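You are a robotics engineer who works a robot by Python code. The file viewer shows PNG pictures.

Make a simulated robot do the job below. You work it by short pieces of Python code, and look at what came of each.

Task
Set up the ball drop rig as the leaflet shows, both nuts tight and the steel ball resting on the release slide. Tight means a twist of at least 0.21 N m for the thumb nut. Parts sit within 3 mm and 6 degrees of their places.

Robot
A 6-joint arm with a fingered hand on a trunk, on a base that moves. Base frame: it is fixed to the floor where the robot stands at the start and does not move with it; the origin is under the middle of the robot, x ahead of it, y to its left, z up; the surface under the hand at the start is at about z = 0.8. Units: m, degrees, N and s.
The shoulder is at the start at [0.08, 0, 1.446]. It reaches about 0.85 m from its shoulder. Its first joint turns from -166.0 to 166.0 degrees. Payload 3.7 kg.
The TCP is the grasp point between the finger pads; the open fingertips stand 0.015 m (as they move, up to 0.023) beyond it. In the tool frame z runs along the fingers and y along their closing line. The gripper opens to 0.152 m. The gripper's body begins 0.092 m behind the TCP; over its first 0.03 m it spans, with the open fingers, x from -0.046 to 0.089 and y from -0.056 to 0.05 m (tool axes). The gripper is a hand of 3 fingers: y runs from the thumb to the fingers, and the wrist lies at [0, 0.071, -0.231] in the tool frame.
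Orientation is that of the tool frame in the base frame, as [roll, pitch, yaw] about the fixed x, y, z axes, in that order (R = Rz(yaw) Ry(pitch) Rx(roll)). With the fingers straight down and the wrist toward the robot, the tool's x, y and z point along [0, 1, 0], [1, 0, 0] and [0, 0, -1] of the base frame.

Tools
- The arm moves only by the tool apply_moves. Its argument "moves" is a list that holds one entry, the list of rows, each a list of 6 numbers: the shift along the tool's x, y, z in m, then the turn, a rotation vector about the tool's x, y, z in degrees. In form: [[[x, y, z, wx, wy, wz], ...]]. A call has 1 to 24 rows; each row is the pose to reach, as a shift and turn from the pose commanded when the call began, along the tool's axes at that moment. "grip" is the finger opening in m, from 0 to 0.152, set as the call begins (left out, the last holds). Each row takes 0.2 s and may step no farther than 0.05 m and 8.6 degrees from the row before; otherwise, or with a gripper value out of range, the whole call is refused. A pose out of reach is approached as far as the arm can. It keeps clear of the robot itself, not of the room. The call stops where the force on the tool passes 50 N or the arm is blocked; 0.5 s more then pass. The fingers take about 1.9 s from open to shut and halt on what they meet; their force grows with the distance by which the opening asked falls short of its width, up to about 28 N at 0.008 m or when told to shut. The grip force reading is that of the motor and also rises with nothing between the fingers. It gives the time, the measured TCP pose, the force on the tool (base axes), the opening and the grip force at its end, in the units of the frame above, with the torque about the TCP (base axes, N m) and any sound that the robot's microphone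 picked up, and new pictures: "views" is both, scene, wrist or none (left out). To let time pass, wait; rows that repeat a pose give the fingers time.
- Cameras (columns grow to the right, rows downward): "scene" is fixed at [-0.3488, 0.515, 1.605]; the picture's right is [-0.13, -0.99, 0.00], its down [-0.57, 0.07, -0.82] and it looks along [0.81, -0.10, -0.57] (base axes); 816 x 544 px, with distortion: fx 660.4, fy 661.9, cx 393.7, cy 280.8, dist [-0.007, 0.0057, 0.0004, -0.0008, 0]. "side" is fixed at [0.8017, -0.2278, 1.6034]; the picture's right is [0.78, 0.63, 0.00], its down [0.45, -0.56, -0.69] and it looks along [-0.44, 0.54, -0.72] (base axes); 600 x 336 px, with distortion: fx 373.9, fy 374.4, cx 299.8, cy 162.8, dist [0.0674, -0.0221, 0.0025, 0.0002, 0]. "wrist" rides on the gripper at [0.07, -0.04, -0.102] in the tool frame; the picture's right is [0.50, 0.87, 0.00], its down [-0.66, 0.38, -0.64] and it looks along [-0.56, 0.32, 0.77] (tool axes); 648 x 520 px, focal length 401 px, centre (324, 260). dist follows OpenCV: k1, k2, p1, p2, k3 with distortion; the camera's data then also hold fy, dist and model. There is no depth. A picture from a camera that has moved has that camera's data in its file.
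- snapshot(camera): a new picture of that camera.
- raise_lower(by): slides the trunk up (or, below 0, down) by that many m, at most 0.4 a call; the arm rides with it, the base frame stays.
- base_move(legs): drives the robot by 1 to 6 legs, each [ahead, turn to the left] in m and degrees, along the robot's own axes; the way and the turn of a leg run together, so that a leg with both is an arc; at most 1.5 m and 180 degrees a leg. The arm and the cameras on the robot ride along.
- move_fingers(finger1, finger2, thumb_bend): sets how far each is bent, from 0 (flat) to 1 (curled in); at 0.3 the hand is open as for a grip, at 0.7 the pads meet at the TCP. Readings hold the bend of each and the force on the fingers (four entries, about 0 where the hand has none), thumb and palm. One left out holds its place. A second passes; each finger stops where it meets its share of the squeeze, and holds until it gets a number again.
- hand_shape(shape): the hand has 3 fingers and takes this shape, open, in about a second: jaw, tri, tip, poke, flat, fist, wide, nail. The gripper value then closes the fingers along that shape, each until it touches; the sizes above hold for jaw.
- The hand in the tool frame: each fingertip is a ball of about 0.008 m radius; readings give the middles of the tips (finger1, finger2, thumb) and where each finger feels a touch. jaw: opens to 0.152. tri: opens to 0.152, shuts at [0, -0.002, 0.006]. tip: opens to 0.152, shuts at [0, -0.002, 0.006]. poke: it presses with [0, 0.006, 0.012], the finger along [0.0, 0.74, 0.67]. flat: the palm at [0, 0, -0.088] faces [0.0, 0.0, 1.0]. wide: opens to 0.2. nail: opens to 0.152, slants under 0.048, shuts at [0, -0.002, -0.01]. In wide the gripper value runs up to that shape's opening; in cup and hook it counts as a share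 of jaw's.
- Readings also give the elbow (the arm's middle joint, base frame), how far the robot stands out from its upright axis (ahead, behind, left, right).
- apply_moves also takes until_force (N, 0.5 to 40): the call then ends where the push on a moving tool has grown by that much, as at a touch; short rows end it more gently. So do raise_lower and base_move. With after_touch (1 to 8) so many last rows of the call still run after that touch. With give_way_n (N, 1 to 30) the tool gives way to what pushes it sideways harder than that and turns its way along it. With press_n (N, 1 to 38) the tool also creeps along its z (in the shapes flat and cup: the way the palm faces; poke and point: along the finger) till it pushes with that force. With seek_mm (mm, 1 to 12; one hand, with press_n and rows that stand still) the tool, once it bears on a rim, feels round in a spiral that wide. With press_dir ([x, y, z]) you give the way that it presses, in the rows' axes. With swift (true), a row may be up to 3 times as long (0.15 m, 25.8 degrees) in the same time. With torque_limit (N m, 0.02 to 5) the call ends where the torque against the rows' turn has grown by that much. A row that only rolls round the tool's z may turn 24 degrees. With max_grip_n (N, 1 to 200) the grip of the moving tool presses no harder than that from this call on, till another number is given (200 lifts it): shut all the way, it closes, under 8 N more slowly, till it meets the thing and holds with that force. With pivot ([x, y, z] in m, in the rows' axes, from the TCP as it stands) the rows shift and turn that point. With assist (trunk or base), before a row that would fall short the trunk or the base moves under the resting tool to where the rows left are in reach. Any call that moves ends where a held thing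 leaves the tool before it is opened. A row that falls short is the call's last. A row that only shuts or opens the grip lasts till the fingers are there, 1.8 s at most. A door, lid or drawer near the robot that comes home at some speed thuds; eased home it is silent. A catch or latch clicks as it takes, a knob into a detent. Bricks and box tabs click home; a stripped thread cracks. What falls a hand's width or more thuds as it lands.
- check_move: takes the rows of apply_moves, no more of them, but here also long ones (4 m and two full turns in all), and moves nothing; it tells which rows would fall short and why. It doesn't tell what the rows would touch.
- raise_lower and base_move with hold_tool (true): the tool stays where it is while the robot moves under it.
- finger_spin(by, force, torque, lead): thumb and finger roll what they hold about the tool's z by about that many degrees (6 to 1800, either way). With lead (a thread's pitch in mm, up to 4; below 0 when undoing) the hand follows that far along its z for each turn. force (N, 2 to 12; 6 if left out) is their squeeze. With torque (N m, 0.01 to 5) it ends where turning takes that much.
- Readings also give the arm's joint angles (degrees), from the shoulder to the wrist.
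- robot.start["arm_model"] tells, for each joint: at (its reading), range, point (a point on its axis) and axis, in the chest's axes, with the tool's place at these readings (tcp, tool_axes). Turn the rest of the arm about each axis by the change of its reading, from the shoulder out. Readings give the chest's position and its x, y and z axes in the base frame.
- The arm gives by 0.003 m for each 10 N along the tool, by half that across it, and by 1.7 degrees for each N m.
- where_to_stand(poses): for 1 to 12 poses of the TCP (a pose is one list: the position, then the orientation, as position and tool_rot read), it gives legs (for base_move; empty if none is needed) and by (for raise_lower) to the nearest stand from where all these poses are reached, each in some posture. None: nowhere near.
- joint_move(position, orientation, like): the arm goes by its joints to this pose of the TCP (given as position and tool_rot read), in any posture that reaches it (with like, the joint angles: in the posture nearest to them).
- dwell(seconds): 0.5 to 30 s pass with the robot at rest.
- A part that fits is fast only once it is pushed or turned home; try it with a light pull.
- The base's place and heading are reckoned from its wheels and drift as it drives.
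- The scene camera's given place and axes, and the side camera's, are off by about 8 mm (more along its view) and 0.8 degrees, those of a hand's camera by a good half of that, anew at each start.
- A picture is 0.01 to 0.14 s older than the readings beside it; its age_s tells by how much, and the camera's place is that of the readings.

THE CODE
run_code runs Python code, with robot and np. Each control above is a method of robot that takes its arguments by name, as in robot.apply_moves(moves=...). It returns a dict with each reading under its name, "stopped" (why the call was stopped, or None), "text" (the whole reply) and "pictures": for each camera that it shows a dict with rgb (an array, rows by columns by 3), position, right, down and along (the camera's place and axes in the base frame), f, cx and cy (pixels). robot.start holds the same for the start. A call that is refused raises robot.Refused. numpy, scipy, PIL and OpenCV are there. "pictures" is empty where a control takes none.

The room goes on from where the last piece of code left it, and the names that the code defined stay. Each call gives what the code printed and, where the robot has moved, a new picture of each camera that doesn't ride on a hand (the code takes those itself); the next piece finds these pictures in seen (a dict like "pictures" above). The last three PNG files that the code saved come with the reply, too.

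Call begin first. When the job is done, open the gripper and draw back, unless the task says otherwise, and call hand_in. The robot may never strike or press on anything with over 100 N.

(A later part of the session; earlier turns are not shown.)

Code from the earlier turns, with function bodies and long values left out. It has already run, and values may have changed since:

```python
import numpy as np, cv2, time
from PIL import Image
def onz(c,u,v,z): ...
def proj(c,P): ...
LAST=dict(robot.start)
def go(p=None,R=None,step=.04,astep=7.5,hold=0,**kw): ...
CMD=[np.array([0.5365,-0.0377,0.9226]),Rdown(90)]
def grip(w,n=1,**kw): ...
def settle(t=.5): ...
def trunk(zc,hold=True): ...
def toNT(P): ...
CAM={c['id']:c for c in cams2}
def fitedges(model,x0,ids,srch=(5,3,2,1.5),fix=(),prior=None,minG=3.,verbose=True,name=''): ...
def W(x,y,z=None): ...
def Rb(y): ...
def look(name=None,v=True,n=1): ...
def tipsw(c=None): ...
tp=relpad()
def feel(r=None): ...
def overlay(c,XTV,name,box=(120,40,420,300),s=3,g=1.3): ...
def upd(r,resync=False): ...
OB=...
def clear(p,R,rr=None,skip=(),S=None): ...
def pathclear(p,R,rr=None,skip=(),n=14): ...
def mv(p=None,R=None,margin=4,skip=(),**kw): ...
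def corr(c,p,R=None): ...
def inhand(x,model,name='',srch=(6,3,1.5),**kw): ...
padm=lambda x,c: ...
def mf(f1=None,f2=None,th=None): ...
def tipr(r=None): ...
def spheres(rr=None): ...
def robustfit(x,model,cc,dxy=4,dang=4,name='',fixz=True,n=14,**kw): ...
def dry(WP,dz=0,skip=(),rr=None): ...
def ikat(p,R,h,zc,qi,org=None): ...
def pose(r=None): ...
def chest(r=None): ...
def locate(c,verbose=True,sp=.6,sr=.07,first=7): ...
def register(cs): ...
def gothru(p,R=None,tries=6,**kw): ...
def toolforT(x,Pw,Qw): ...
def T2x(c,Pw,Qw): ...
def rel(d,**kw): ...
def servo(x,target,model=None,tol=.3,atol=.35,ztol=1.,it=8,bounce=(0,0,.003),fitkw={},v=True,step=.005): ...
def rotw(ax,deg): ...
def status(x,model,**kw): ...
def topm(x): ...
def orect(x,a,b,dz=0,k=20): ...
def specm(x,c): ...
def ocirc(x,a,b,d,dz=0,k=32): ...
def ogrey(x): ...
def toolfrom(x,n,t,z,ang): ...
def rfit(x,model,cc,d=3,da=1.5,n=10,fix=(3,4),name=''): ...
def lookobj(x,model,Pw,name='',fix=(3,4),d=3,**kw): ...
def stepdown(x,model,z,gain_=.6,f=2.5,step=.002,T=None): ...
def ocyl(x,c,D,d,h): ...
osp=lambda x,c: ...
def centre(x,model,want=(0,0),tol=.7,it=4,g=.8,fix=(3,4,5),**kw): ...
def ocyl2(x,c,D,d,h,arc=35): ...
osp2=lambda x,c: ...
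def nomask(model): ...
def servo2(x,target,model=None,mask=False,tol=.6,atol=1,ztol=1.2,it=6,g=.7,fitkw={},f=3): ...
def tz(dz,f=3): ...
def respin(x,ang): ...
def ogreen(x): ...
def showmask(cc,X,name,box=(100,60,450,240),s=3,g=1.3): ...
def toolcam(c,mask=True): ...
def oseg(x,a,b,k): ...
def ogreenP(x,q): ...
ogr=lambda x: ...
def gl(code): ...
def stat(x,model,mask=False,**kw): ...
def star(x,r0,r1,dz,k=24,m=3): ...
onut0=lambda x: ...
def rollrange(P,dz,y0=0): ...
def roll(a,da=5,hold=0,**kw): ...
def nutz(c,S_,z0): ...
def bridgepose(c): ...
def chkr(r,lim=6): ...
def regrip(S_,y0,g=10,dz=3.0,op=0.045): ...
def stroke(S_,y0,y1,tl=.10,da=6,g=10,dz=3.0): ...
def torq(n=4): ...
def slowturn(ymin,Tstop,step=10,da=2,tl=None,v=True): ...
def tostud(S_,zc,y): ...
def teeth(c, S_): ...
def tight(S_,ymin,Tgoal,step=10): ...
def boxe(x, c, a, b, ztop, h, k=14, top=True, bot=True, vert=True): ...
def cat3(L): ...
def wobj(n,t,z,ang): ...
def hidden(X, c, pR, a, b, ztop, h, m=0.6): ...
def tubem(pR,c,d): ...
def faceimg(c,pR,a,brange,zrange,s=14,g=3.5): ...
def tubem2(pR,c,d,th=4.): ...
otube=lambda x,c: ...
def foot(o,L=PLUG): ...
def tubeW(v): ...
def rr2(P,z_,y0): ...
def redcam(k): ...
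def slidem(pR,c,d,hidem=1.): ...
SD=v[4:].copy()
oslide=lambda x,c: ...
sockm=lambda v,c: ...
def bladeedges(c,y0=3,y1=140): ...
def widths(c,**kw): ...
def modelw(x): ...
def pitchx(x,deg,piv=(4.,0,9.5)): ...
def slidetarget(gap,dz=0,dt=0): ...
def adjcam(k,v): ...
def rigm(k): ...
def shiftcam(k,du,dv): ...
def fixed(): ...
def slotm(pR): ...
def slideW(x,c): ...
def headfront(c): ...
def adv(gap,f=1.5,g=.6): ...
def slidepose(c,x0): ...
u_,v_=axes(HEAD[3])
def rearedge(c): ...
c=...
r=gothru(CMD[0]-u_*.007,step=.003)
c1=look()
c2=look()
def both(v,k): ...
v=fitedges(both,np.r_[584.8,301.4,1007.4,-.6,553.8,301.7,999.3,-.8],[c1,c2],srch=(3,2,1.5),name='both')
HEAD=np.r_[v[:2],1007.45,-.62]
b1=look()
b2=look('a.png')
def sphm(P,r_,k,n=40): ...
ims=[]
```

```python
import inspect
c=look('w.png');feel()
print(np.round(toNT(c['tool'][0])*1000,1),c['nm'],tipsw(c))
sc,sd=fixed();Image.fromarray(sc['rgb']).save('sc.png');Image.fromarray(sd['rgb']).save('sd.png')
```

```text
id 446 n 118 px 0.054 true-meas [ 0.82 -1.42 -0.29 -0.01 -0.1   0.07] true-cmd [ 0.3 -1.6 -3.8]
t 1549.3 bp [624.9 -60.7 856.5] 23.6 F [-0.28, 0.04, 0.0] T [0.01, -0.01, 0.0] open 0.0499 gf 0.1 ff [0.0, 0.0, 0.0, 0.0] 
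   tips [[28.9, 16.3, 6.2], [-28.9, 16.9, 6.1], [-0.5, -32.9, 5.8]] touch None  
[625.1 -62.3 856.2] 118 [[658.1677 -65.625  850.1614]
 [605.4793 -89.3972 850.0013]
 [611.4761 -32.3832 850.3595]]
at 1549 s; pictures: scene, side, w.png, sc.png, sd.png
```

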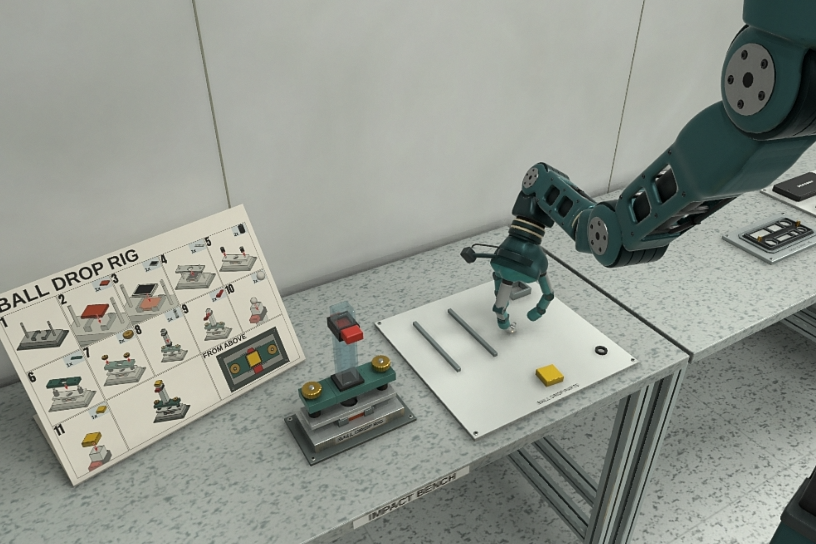

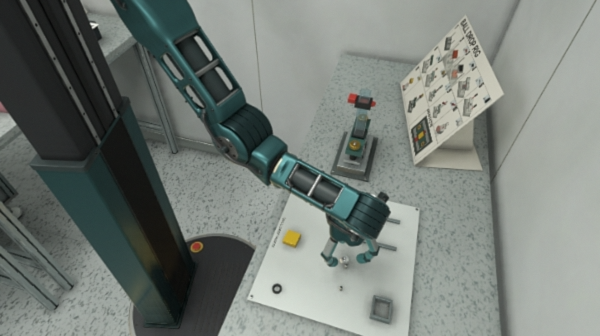

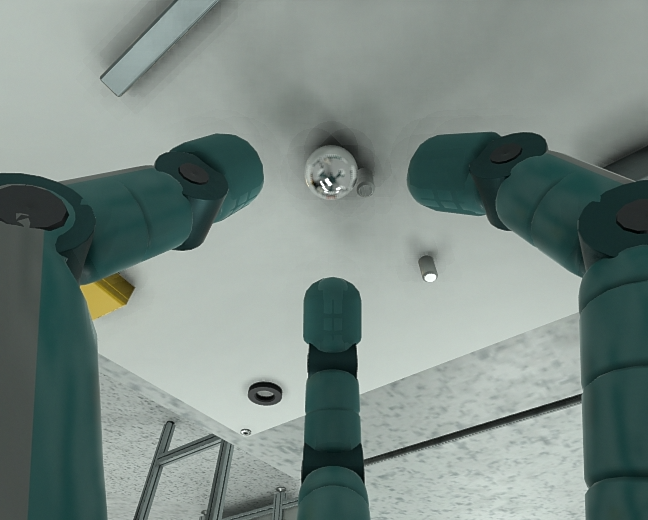

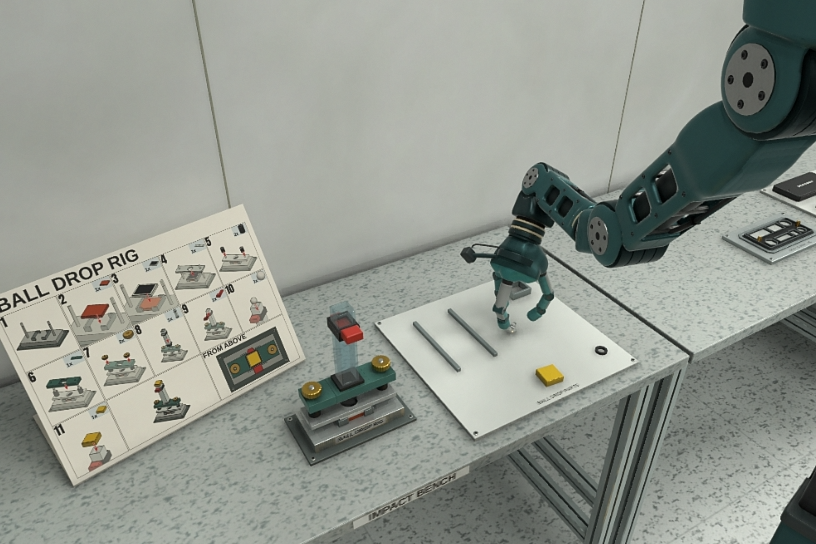

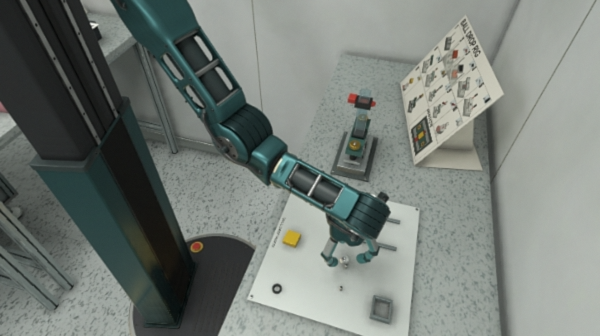

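```python
def ballw(x,k):  # bench coords n,t,z,r
    return sphm(W(x[0],x[1],x[2]),x[3],k)
xb_=fitedges(ballw,[625.5,-60.5,818.3,9.8],[c],srch=(4,2,1.5),fix=(2,))
print(xb_)
grip(0.032);settle();feel()
c=look('w.png')
xb2=fitedges(ballw,xb_,[c],srch=(4,2,1.5),fix=(2,))
overlay(c,ballw(xb2,c),'o.png',box=(220,100,220,200),s=4,g=1.0)
print(tipsw(c),np.round(toNT(c['tool'][0])*1000,1))
```

```text
[625.72 -60.53 818.3    9.39] n [33] med px 0.22
[625.7203 -60.525  818.3      9.3947]
t 1551.0 bp [624.9 -60.7 856.5] 23.6 F [0.12, 0.03, 0.18] T [-0.02, -0.01, -0.02] open 0.0327 gf 0.0 ff [0.0, 0.0, 0.0, 0.0] 
   tips [[21.5, 12.2, 5.8], [-20.7, 11.9, 6.0], [-0.2, -25.6, 6.0]] touch None  
id 447 n 103 px 0.044 true-meas [ 0.85 -1.43 -0.25 -0.   -0.13  0.07] true-cmd [ 0.3 -1.6 -3.8]
 [625.75 -60.59 818.3    9.43] n [31] med px 0.24
[[649.7624 -64.868  850.5741]
 [610.9992 -81.5478 850.1616]
 [614.7054 -38.9712 850.2043]] [625.1 -62.3 856.2]
at 1552 s; pictures: scene, side, w.png, o.png
```

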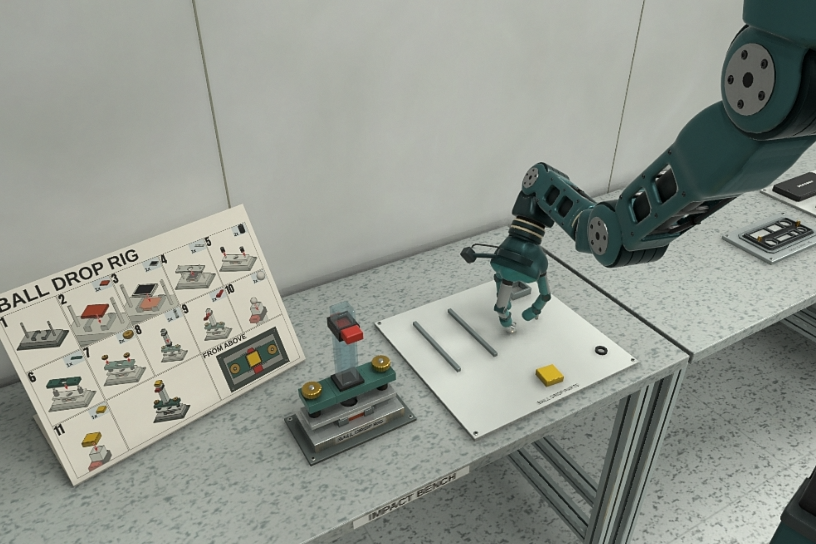

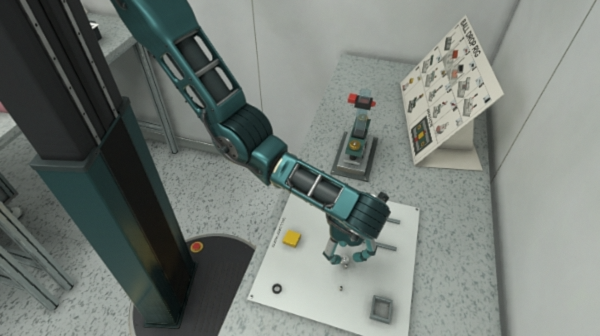

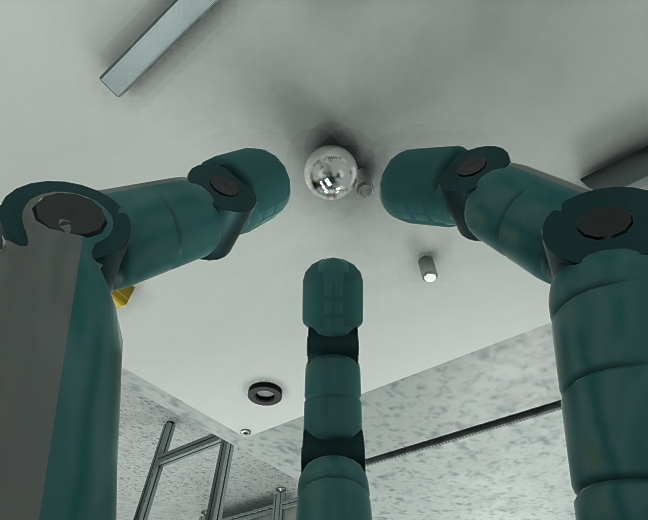

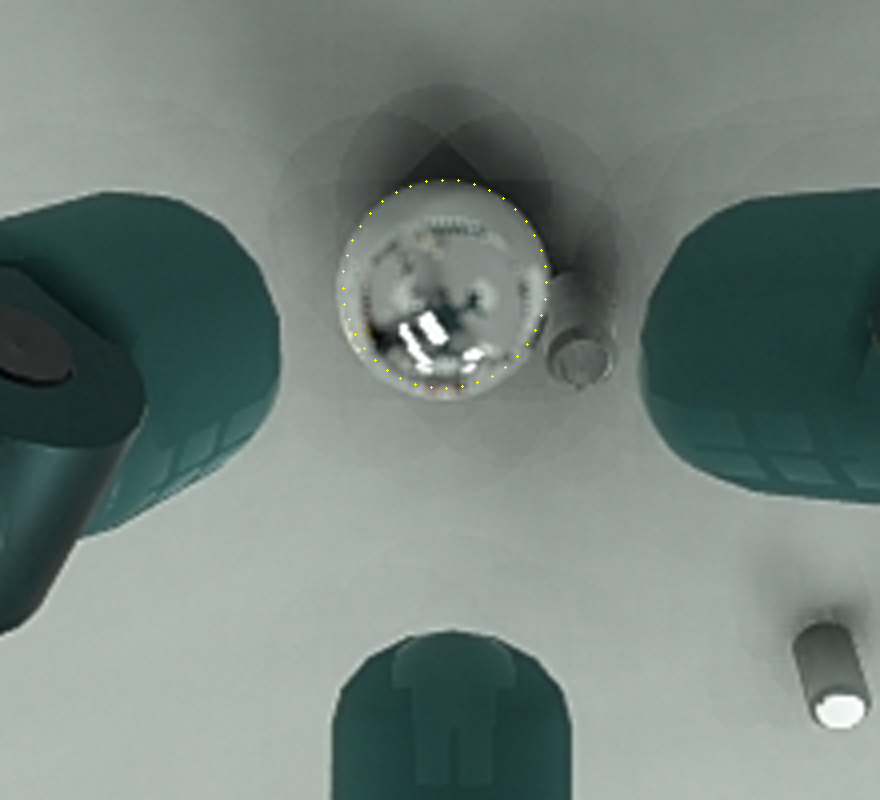

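```python
u=np.array([220+(443.5+.5)/4-.5,100+(290.5+.5)/4-.5])
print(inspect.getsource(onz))
print(toNT(onz(c,u,.8185))*1000)
tp=toNT(c['tool'][0])*1000
BALL=np.array(toNT(onz(c,u,.8185))*1000).ravel()
overlay(c,ballw([*BALL,10],c),'o.png',box=(220,100,220,200),s=4,g=1.0)
r=go(CMD[0]+W(BALL[0]-tp[0],BALL[1]-tp[1],-12),step=.005,until_force=3);print(r['stopped'])
c=look('w.png');feel();print(np.round(toNT(c['tool'][0])*1000,1),tipsw(c))
overlay(c,ballw([*BALL,10],c),'o2.png',box=(220,100,220,200),s=4,g=1.0)
```

```text
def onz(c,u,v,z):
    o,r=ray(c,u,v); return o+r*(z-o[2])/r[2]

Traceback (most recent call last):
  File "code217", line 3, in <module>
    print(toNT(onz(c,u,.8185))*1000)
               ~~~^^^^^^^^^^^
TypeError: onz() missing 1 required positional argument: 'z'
at 1552 s; pictures: none, as the robot has not moved
```

```python
tp=toNT(c['tool'][0])*1000
BALL=np.array(toNT(onz(c,u[0],u[1],.8185))*1000).ravel();print(BALL)
assert np.linalg.norm(BALL[:2]-[625.5,-60.5])<2
overlay(c,ballw([*BALL,10],c),'o.png',box=(220,100,220,200),s=4,g=1.0)
r=go(CMD[0]+W(BALL[0]-tp[0],BALL[1]-tp[1],-12),step=.005,until_force=3);print(r['stopped'])
c=look('w.png');feel();print(np.round(toNT(c['tool'][0])*1000,1),tipsw(c))
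overlay(c,ballw([*BALL,10],c),'o2.png',box=(220,100,220,200),s=4,g=1.0)
```

```text
[625.4287 -60.9198 818.5   ]
None
id 448 n 104 px 0.046 true-meas [ 0.02 -0.86  0.16  0.03 -0.15  0.1 ] true-cmd [ 1.5 -0.8 -2. ]
t 1553.2 bp [627.1 -59.8 845.8] 23.6 F [-0.05, 0.08, -0.14] T [0.0, 0.04, 0.01] open 0.0327 gf 0.0 ff [0.1, 0.0, 0.1, 0.0] 
   tips [[21.5, 12.2, 5.8], [-20.7, 11.9, 6.0], [-0.2, -25.6, 6.0]] touch None  
[626.8 -60.6 846. ] [[651.4466 -63.0936 840.3062]
 [612.6929 -79.7947 839.863 ]
 [616.3755 -37.2161 839.9217]]
at 1553 s; pictures: scene, side, o.png, w.png, o2.png
```

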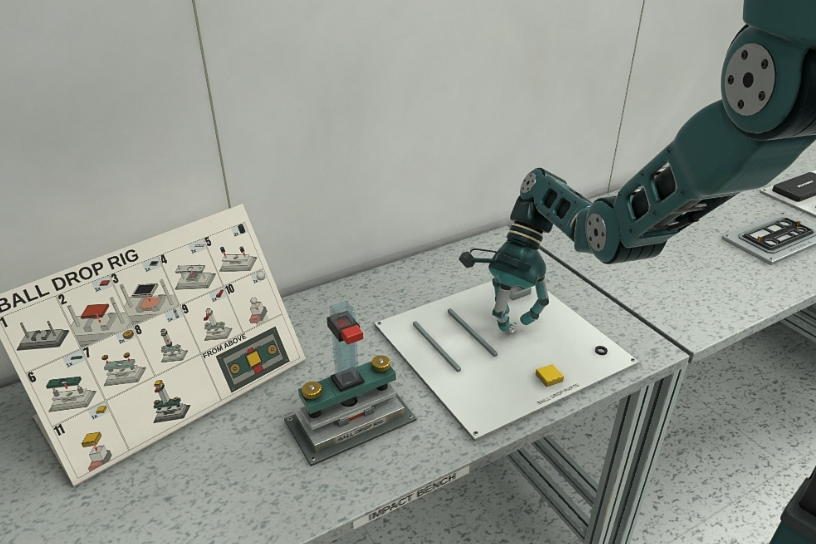

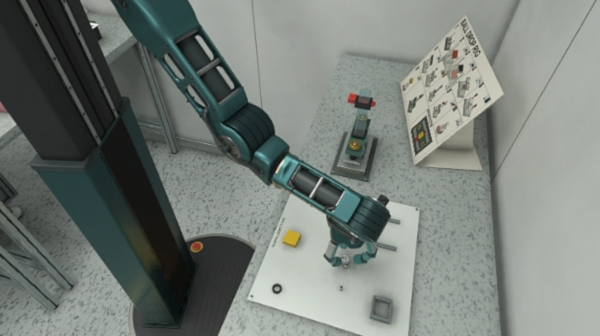

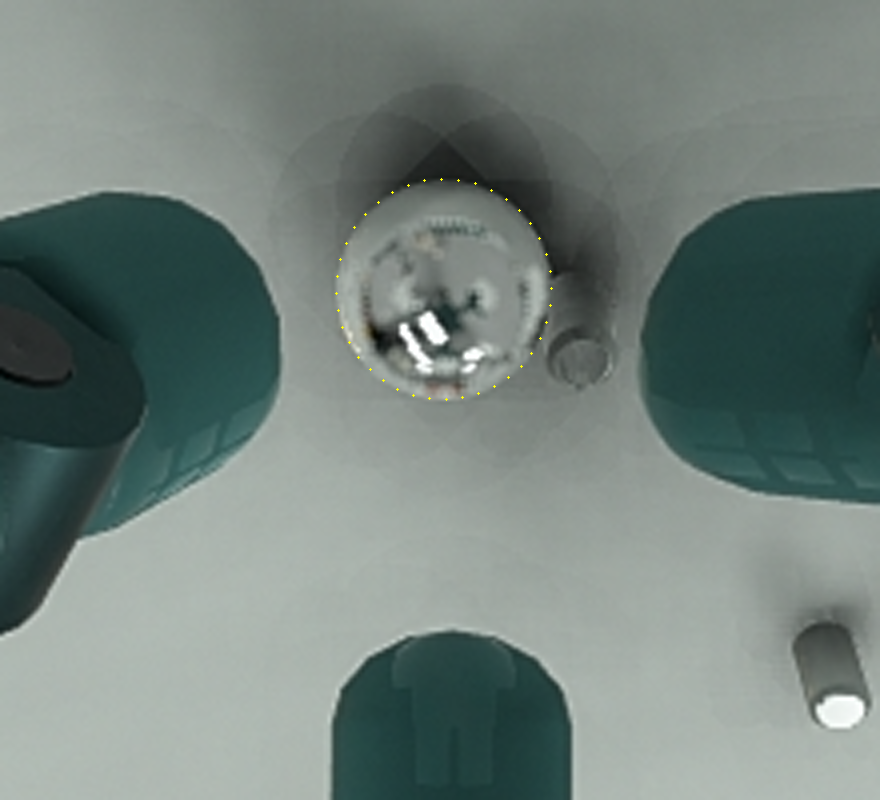

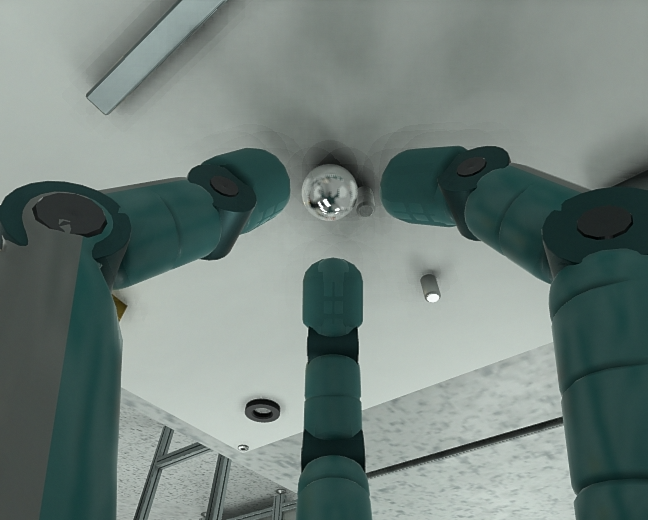

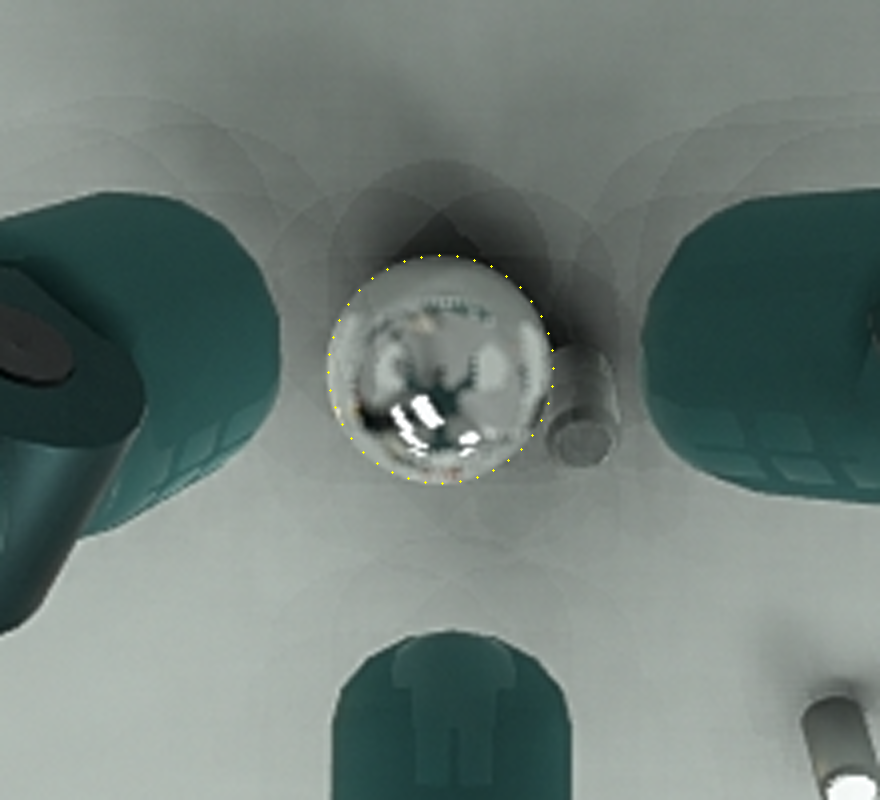

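```python
tp=toNT(c['tool'][0])*1000
r=go(CMD[0]+W((BALL[0]-tp[0])*.8,(BALL[1]-tp[1])*.8,-3),step=.005,until_force=3);print(r['stopped'])
c=look();print(np.round(toNT(c['tool'][0])*1000,1))
tp=toNT(c['tool'][0])*1000
if np.linalg.norm(tp[:2]-BALL[:2])<1.0:
    tz(828-tp[2],2)
    c=look('w.png');feel();print(np.round(toNT(c['tool'][0])*1000,1),tipsw(c))
overlay(c,ballw([*BALL,10],c),'o2.png',box=(220,120,220,200),s=4,g=1.0)
```

```text
None
id 449 n 101 px 0.04 true-meas [ 0.12 -0.74 -0.99  0.02 -0.13  0.06] true-cmd [ 2.2 -0.8 -2.3]
[626.4 -61.1 842.7]
tz -14.709443489353703 [626.3 -60.8 827.7] [624.7 -59.6 830.3] [0.4, -0.6, 0.1]
id 450 n 81 px 0.047 true-meas [-0.16 -0.34  0.24 -0.01 -0.19  0.15] true-cmd [ 1.9 -0.9 -2.4]
t 1556.2 bp [626.4 -60.9 827.6] 23.6 F [-0.1, 0.07, -0.26] T [0.0, 0.07, 0.0] open 0.0327 gf 0.1 ff [0.0, 0.0, 0.0, 0.0] 
   tips [[21.5, 12.2, 5.8], [-20.7, 11.9, 6.0], [-0.2, -25.6, 6.0]] touch None  
[626.1 -61.1 827.8] [[650.7005 -63.6109 822.1958]
 [611.9619 -80.347  821.7561]
 [615.6064 -37.7652 821.7819]]
at 1556 s; pictures: scene, side, w.png, o2.png
```

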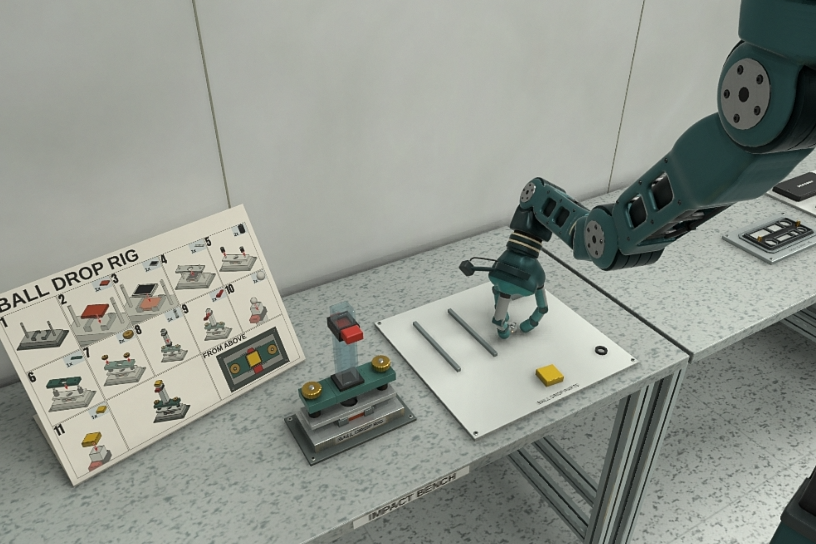

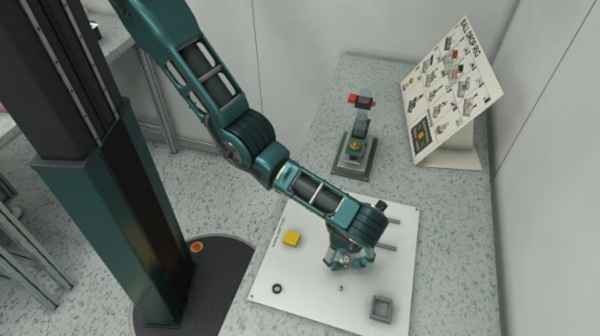

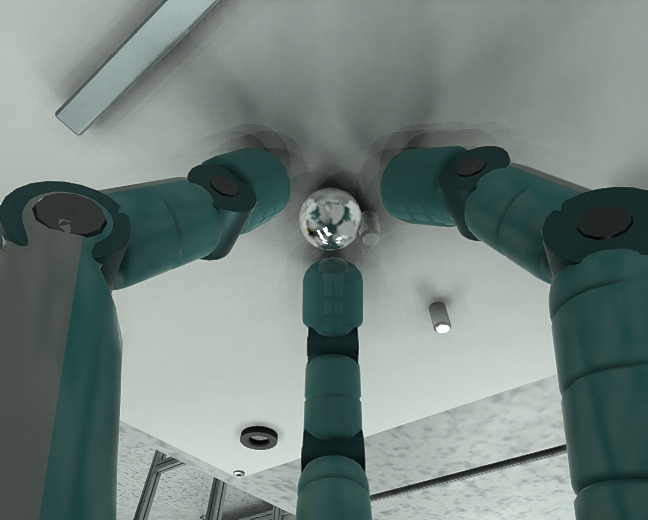

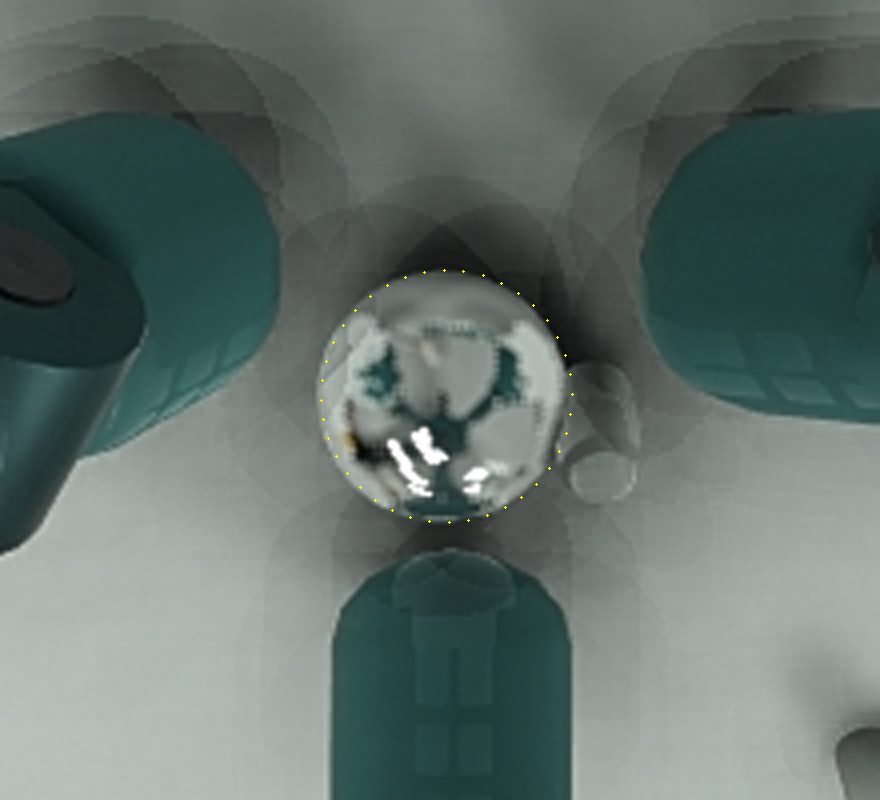

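```python
r=tz(-3.3,2);settle();feel()
if not r['stopped'] and abs(LAST['mean force'][2])<.6:
    r=tz(-1.0,1.5);settle();feel()
c=look('w.png');print(np.round(toNT(c['tool'][0])*1000,1),tipsw(c))
```

```text
tz -3.3 [627.7 -61.3 825.2] [624.7 -59.6 827. ] [0.0, 0.4, -0.6]
t 1557.4 bp [627.5 -61.2 825. ] 23.6 F [-0.13, -0.51, -0.19] T [0.0, 0.02, -0.03] open 0.0327 gf 0.1 ff [0.0, 0.0, 0.0, 0.0] 
   tips [[21.5, 12.2, 5.8], [-20.7, 11.9, 6.0], [-0.2, -25.6, 6.0]] touch None  
tz -1.0 [626.8 -60.8 824. ] [624.7 -59.6 826. ] [1.3, 0.1, 0.5]
t 1558.4 bp [627.  -60.9 824.2] 23.6 F [-0.07, 0.49, -0.04] T [-0.03, 0.04, -0.02] open 0.0327 gf 0.1 ff [0.1, 0.0, 0.0, 0.0] 
   tips [[21.5, 12.2, 5.8], [-20.7, 11.9, 6.0], [-0.2, -25.6, 6.0]] touch None  
id 451 n 62 px 0.041 true-meas [-0.37 -0.71  0.11 -0.   -0.07  0.07] true-cmd [ 2.2 -1.1 -1.8]
[626.3 -61.4 824.2] [[650.8977 -63.9042 818.5559]
 [612.1367 -80.588  818.0995]
 [615.8379 -38.0111 818.1897]]
at 1559 s; pictures: scene, side, w.png
```

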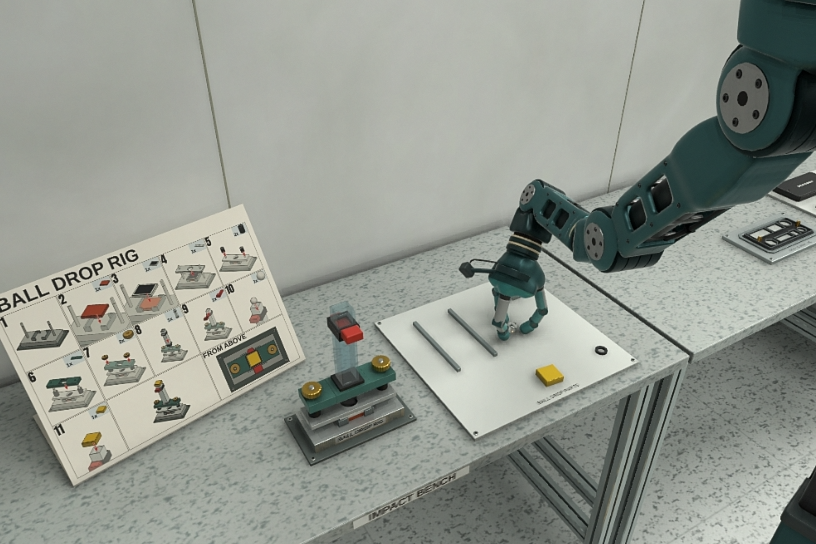

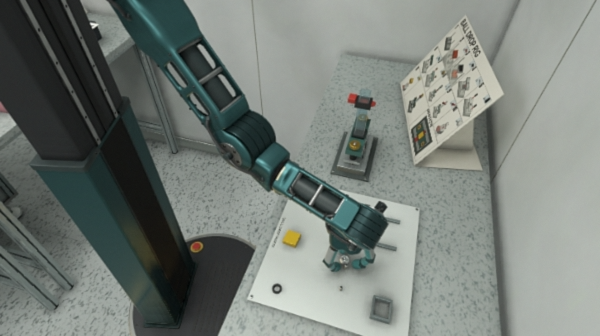

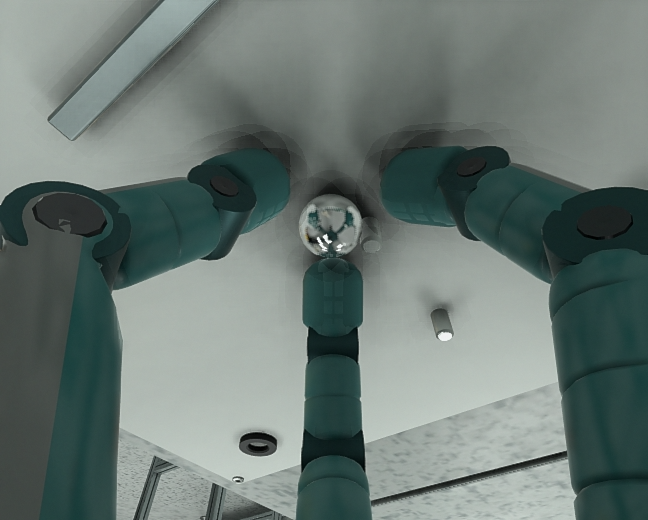

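```python
for k in range(3):
    r=tz(-.6,1.5);settle(1.);feel()
    if r['stopped'] or LAST['mean force'][2]>.5: break
c=look('w.png');print(np.round(toNT(c['tool'][0])*1000,1),tipsw(c))
```

```text
STOP the force on the tool changed by as much as was asked; the commanded pose is now the measured one
tz -0.6 [626.9 -61.  823.8] [626.9 -61.  823.8] [-0.2, 0.5, 0.4]
t 1560.8 bp [626.9 -60.9 823.7] 23.6 F [-0.22, -0.2, 0.43] T [-0.01, -0.03, 0.0] open 0.0332 gf 0.1 ff [0.0, 0.3, 0.2, 0.0] 
   tips [[21.5, 12.2, 5.8], [-20.7, 11.9, 6.0], [-0.2, -25.6, 6.0]] touch [None, [-0.0206, 0.0084, 0.0156], None]  
id 452 n 63 px 0.043 true-meas [-0.52 -0.72  0.12 -0.   -0.07  0.09] true-cmd [-0.5 -0.6  0. ]
[626.1 -61.3 823.8] [[650.7638 -63.8485 818.1573]
 [612.0075 -80.5431 817.7009]
 [615.6969 -37.9651 817.7897]]
at 1561 s; pictures: scene, side, w.png
```

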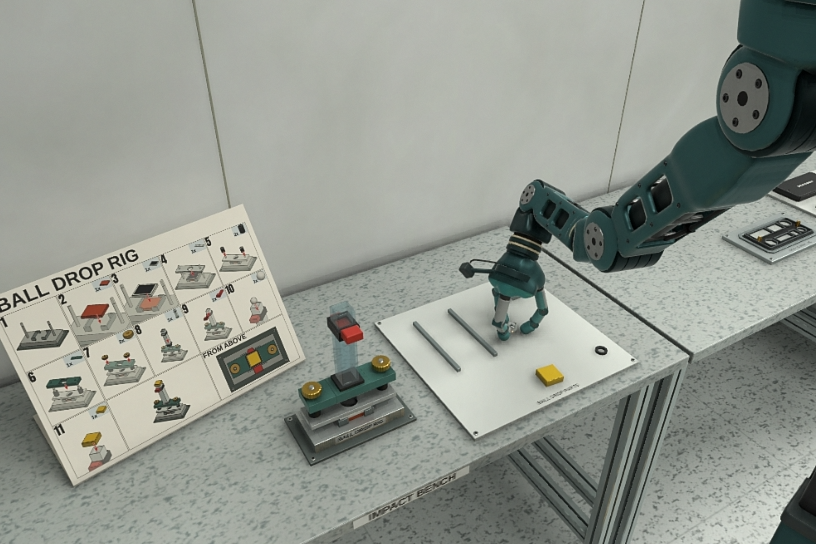

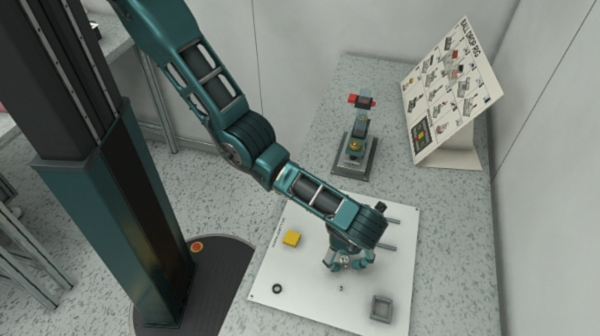

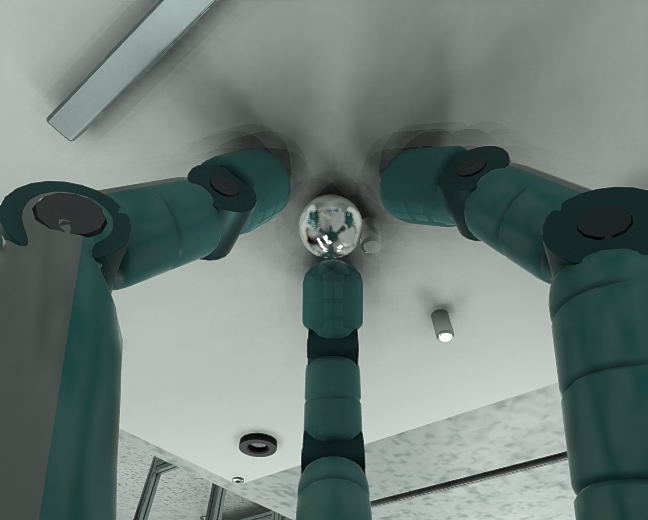

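```python
grip(0.025,max_grip_n=7);settle();feel()
c=look('w0.png',v=False)
grip(0.0,n=1,max_grip_n=7);settle(1.);feel()
c=look('w.png');print(np.round(toNT(c['tool'][0])*1000,1),tipsw(c))
```

```text
t 1563.4 bp [626.9 -61.  823.8] 23.6 F [0.37, -0.03, 0.73] T [0.01, 0.01, 0.0] open 0.0245 gf 0.0 ff [0.0, 0.5, 0.2, 0.0] 
   tips [[18.2, 10.2, 6.3], [-17.4, 9.8, 5.9], [0.2, -20.8, 6.2]] touch [None, [-0.0168, 0.0087, 0.0163], None]  
t 1565.6 bp [626.9 -61.  823.5] 23.6 F [-0.19, -0.02, 0.19] T [-0.01, 0.0, 0.01] open 0.0166 gf 7.4 ff [6.0, 6.1, 6.2, 0.1] 
   tips [[14.2, 8.0, 6.4], [-13.6, 8.5, 6.5], [-0.2, -15.8, 5.8]] touch [[0.0087, 0.0054, 0.006], [-0.0091, 0.0051, 0.0053], [-0.0003, -0.0093, 0.0061]]  
id 454 n 59 px 0.038 true-meas [-0.39 -0.86  0.01 -0.02 -0.06  0.07] true-cmd [-0.4 -0.9 -0.3]
[626.2 -61.6 823.5] [[642.4196 -63.221  817.1973]
 [617.1634 -74.8465 816.9364]
 [619.6685 -47.2115 817.6895]]
at 1566 s; pictures: scene, side, w0.png, w.png
```

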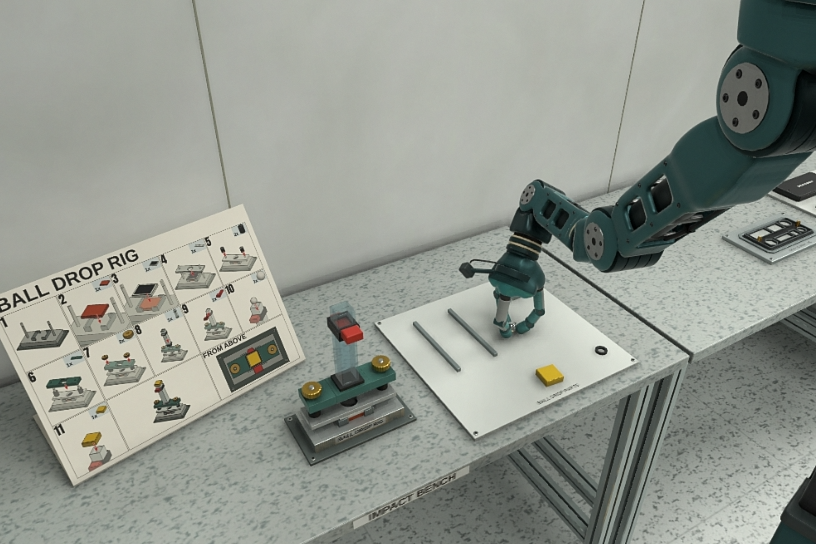

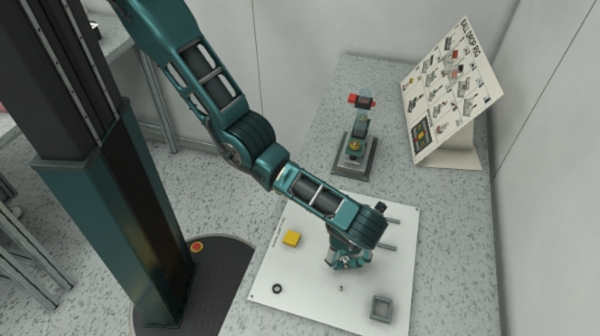

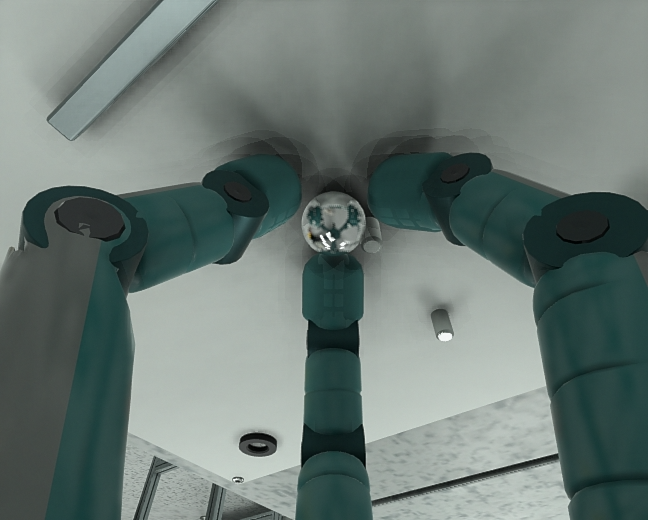

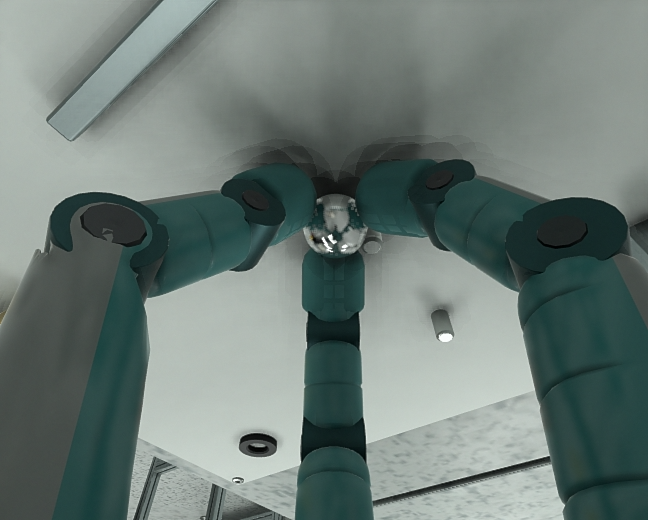

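```python
def ballt(x,k): return sphm(np.array(x[:3])/1000,10,k)
def ballpix(c,name,x=None):
    cc=toolcam(c,False)
    return overlay(cc,ballt(x if x is not None else [0,0,5.3],cc),name,box=(270,160,130,130),s=6,g=1.1)
i0=ballpix(c,None)
tz(5,3);settle(2.);feel();c=look(v=False);i1=ballpix(c,None)
settle(4.);feel();c=look('w.png',v=False);i2=ballpix(c,None)
Image.fromarray(np.hstack([i0,i1,i2])).save('o.png')
```

```text
tz 5 [626.4 -59.6 829.6] [626.9 -61.  828.8] [1.3, -0.6, 0.2]
t 1569.0 bp [626.3 -59.4 829.5] 23.6 F [0.12, 0.14, -0.21] T [-0.04, 0.02, 0.01] open 0.0166 gf 6.4 ff [6.0, 6.0, 6.1, 0.0] 
   tips [[14.2, 8.0, 6.4], [-13.6, 8.5, 6.5], [-0.2, -15.8, 5.8]] touch [[0.0089, 0.0049, 0.0062], [-0.0073, 0.0045, 0.0061], [-0.0001, -0.0097, 0.0058]]  
t 1573.5 bp [626.3 -59.4 829.5] 23.6 F [0.12, -0.11, -0.3] T [-0.03, 0.07, -0.03] open 0.0166 gf 7.2 ff [5.9, 6.0, 6.1, 0.0] 
   tips [[14.2, 8.0, 6.4], [-13.6, 8.5, 6.5], [-0.2, -15.8, 5.8]] touch [[0.0094, 0.0052, 0.0062], [-0.0072, 0.005, 0.0067], [0.0002, -0.0104, 0.0046]]
at 1574 s; pictures: scene, side, w.png
```

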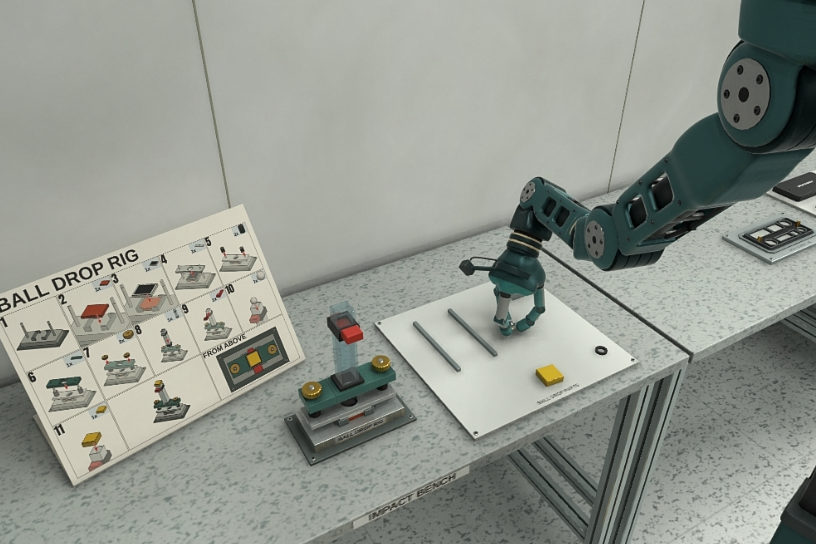

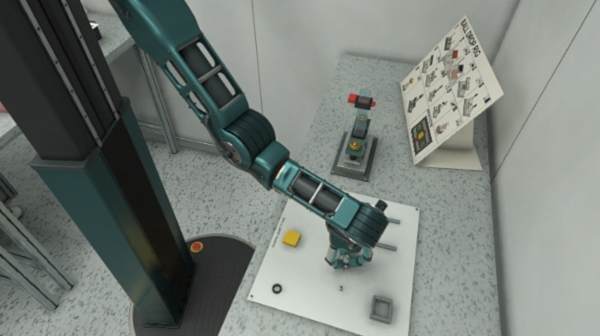

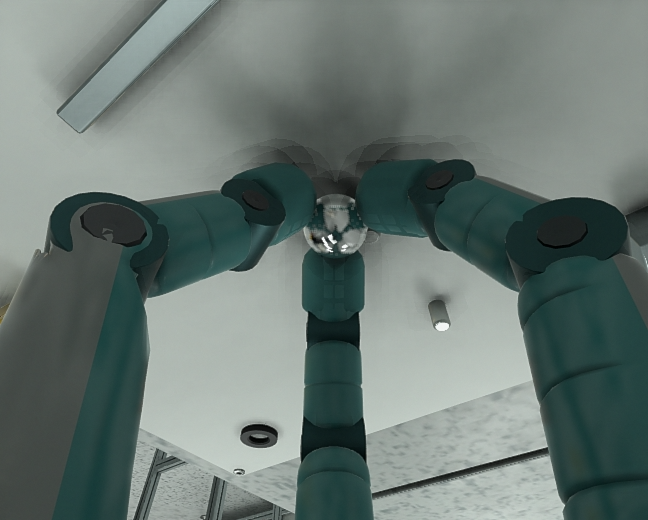

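View /tmp/o.png

```text
The path /tmp/o.png does not exist. Please provide a valid path.
```

```python
import os;print(os.getcwd())
Image.fromarray(cv2.resize(np.hstack([i0,i1,i2]),None,fx=.65,fy=.65,interpolation=cv2.INTER_AREA)).save('o.png')
print(OB.keys()); print(LAST['chest position'],LAST['joint angles'])
```

```text
/workdir/runs/start0
dict_keys(['sock', 'studL', 'studR', 'block', 'railL', 'railR', 'cap', 'ball', 'pin1', 'pin2', 'ring', 'pocket', 'grey', 'spL', 'spR', 'green', 'nutL', 'nutR', 'tube', 'head', 'flange', 'handle', 'nose'])
[0.1297, 0.0387, 1.4072] [29.4, 31.2, 0.0, 50.1, 31.1, -107.0, 52.1]
at 1574 s; pictures: o.png
```

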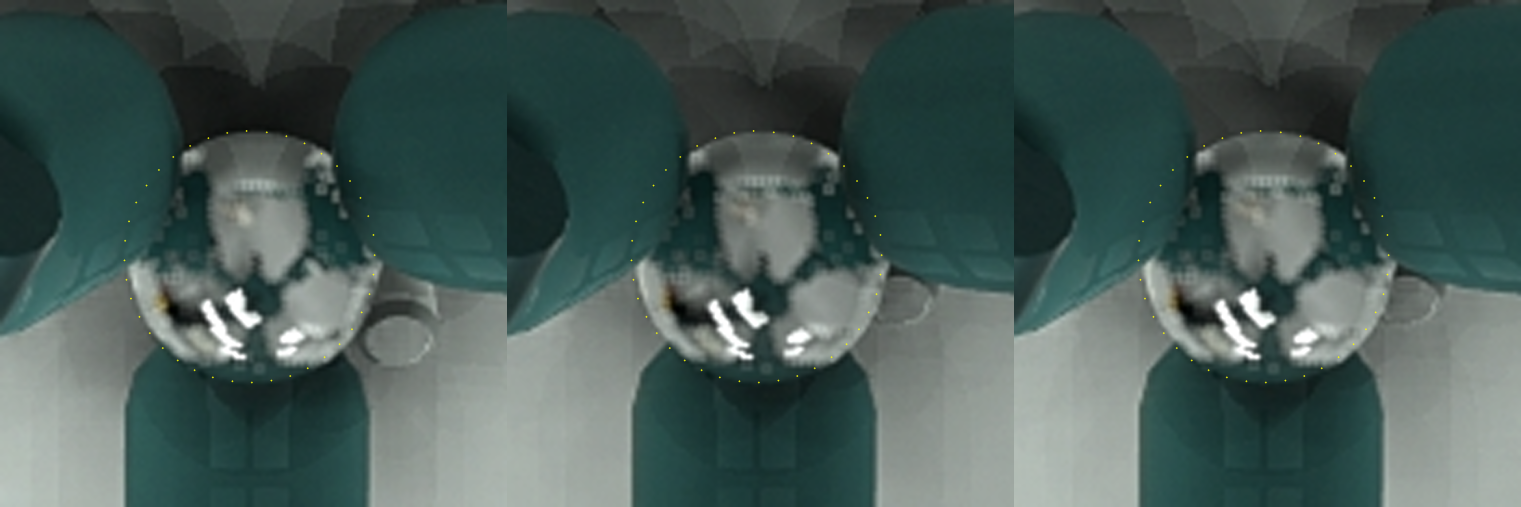

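```python
OB.pop('ball');
r=tz(30,4);settle();feel()
r=tz((1.475-LAST['chest position'][2])*1000,None);upd(settle(),True);feel();print(LAST['chest position'])
p0=toNT(CMD[0])*1000
WP=[(W(620,-55,990),Rb(24)),(W(600,60,1060),Rb(15)),(W(590,200,1075),Rb(5)),(W(585.15,301.3,1075),Rb(0)),(W(585.15,301.3,1048),Rb(0))]
dry(WP)
```

```text
tz 30 [625.  -60.4 859.3] [626.9 -61.  858.8] [-0.9, 0.7, 0.0]
t 1576.9 bp [624.9 -60.2 859.2] 23.6 F [-0.65, 0.02, -0.25] T [-0.01, 0.0, -0.01] open 0.0166 gf 7.2 ff [5.8, 5.8, 5.6, 0.0] 
   tips [[14.2, 8.0, 6.4], [-13.6, 8.5, 6.5], [-0.2, -15.8, 5.8]] touch [[0.0084, 0.005, 0.0067], [-0.0081, 0.0051, 0.006], [-0.0006, -0.0101, 0.0055]]  
tz 36.80000000000017 [626.4 -60.9 895. ] [626.9 -61.  895.6] [0.3, -0.2, -0.3]
t 1578.5 bp [626.2 -60.9 895.2] 23.6 F [0.05, -0.09, -0.81] T [0.0, -0.01, 0.04] open 0.0157 gf 7.1 ff [6.0, 5.9, 5.3, 0.1] 
   tips [[14.2, 8.0, 6.4], [-13.6, 8.5, 6.5], [-0.2, -15.8, 5.8]] touch [[0.0092, 0.0048, 0.0058], [-0.0075, 0.005, 0.006], [0.0002, -0.0095, 0.0063]]  
[0.1286, 0.0379, 1.4722]
fail at 3 / 8 [  29.   29.   62.   33. -115.   58.] 1.0
[620. -55. 990.] None [('pin1', 68.4), ('railR', 82.1), ('pin2', 83.6)]
fail at 1 / 8 [  26.   23.   83.   38. -115.   74.] 42.7
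[ 600.   60. 1060.] None [('pin1', 160.8), ('railR', 165.2), ('pin2', 172.2)]
fail at 1 / 8 [  13.   19.  104.   47. -115.  105.] 29.9
[ 590.  200. 1075.] None [('tube', 68.2), ('head', 80.3), ('handle', 83.2)]
[ 585.  301. 1075.] [-18.  29.  94.  34. -98. 134.] [('tube', 27.9), ('handle', 46.6), ('head', 51.9)]
[ 585.  301. 1048.] [-18.  28.  90.  33. -94. 131.] [('tube', 1.0), ('handle', 19.8), ('head', 24.9)]
at 1578 s; pictures: scene, side
```

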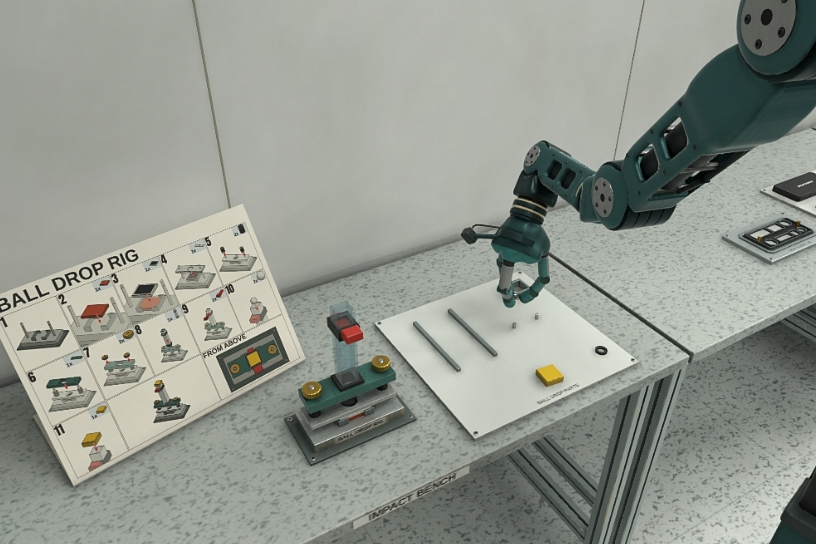

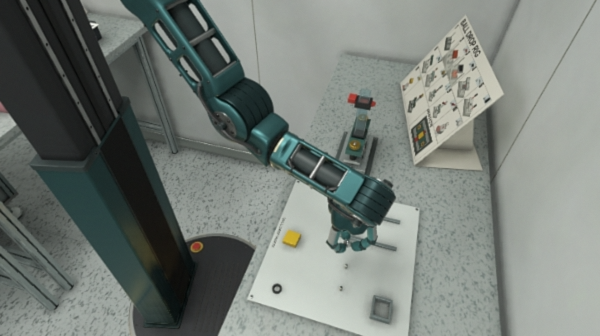

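```python
WP=[(W(620,-40,920),Rb(-5)),(W(610,20,980),Rb(-25)),(W(600,110,1040),Rb(-22)),(W(590,200,1075),Rb(-12)),(W(585.15,301.3,1075),Rb(0)),(W(585.15,301.3,1048),Rb(0))]
dry(WP)
```

```text
[620. -40. 920.] [  29.   21.   73.   40. -100.   84.] [('pin1', 63.6), ('railR', 77.1), ('pin2', 80.5)]
[610.  20. 980.] [ 20.  14.  97.  38. -95. 117.] [('pin1', 92.5), ('railR', 94.0), ('pin2', 117.2)]
[ 600.  110. 1040.] [   7.   16.  108.   35. -100.  132.] [('tube', 131.3), ('head', 138.5), ('nose', 145.3)]
[ 590.  200. 1075.] [  -6.   22.  107.   34. -103.  137.] [('tube', 68.5), ('head', 80.6), ('handle', 85.0)]
[ 585.  301. 1075.] [-18.  29.  94.  34. -98. 134.] [('tube', 27.9), ('handle', 46.6), ('head', 51.9)]
[ 585.  301. 1048.] [-18.  28.  90.  33. -94. 131.] [('tube', 1.0), ('handle', 19.8), ('head', 24.9)]
at 1578 s; pictures: none, as the robot has not moved
```

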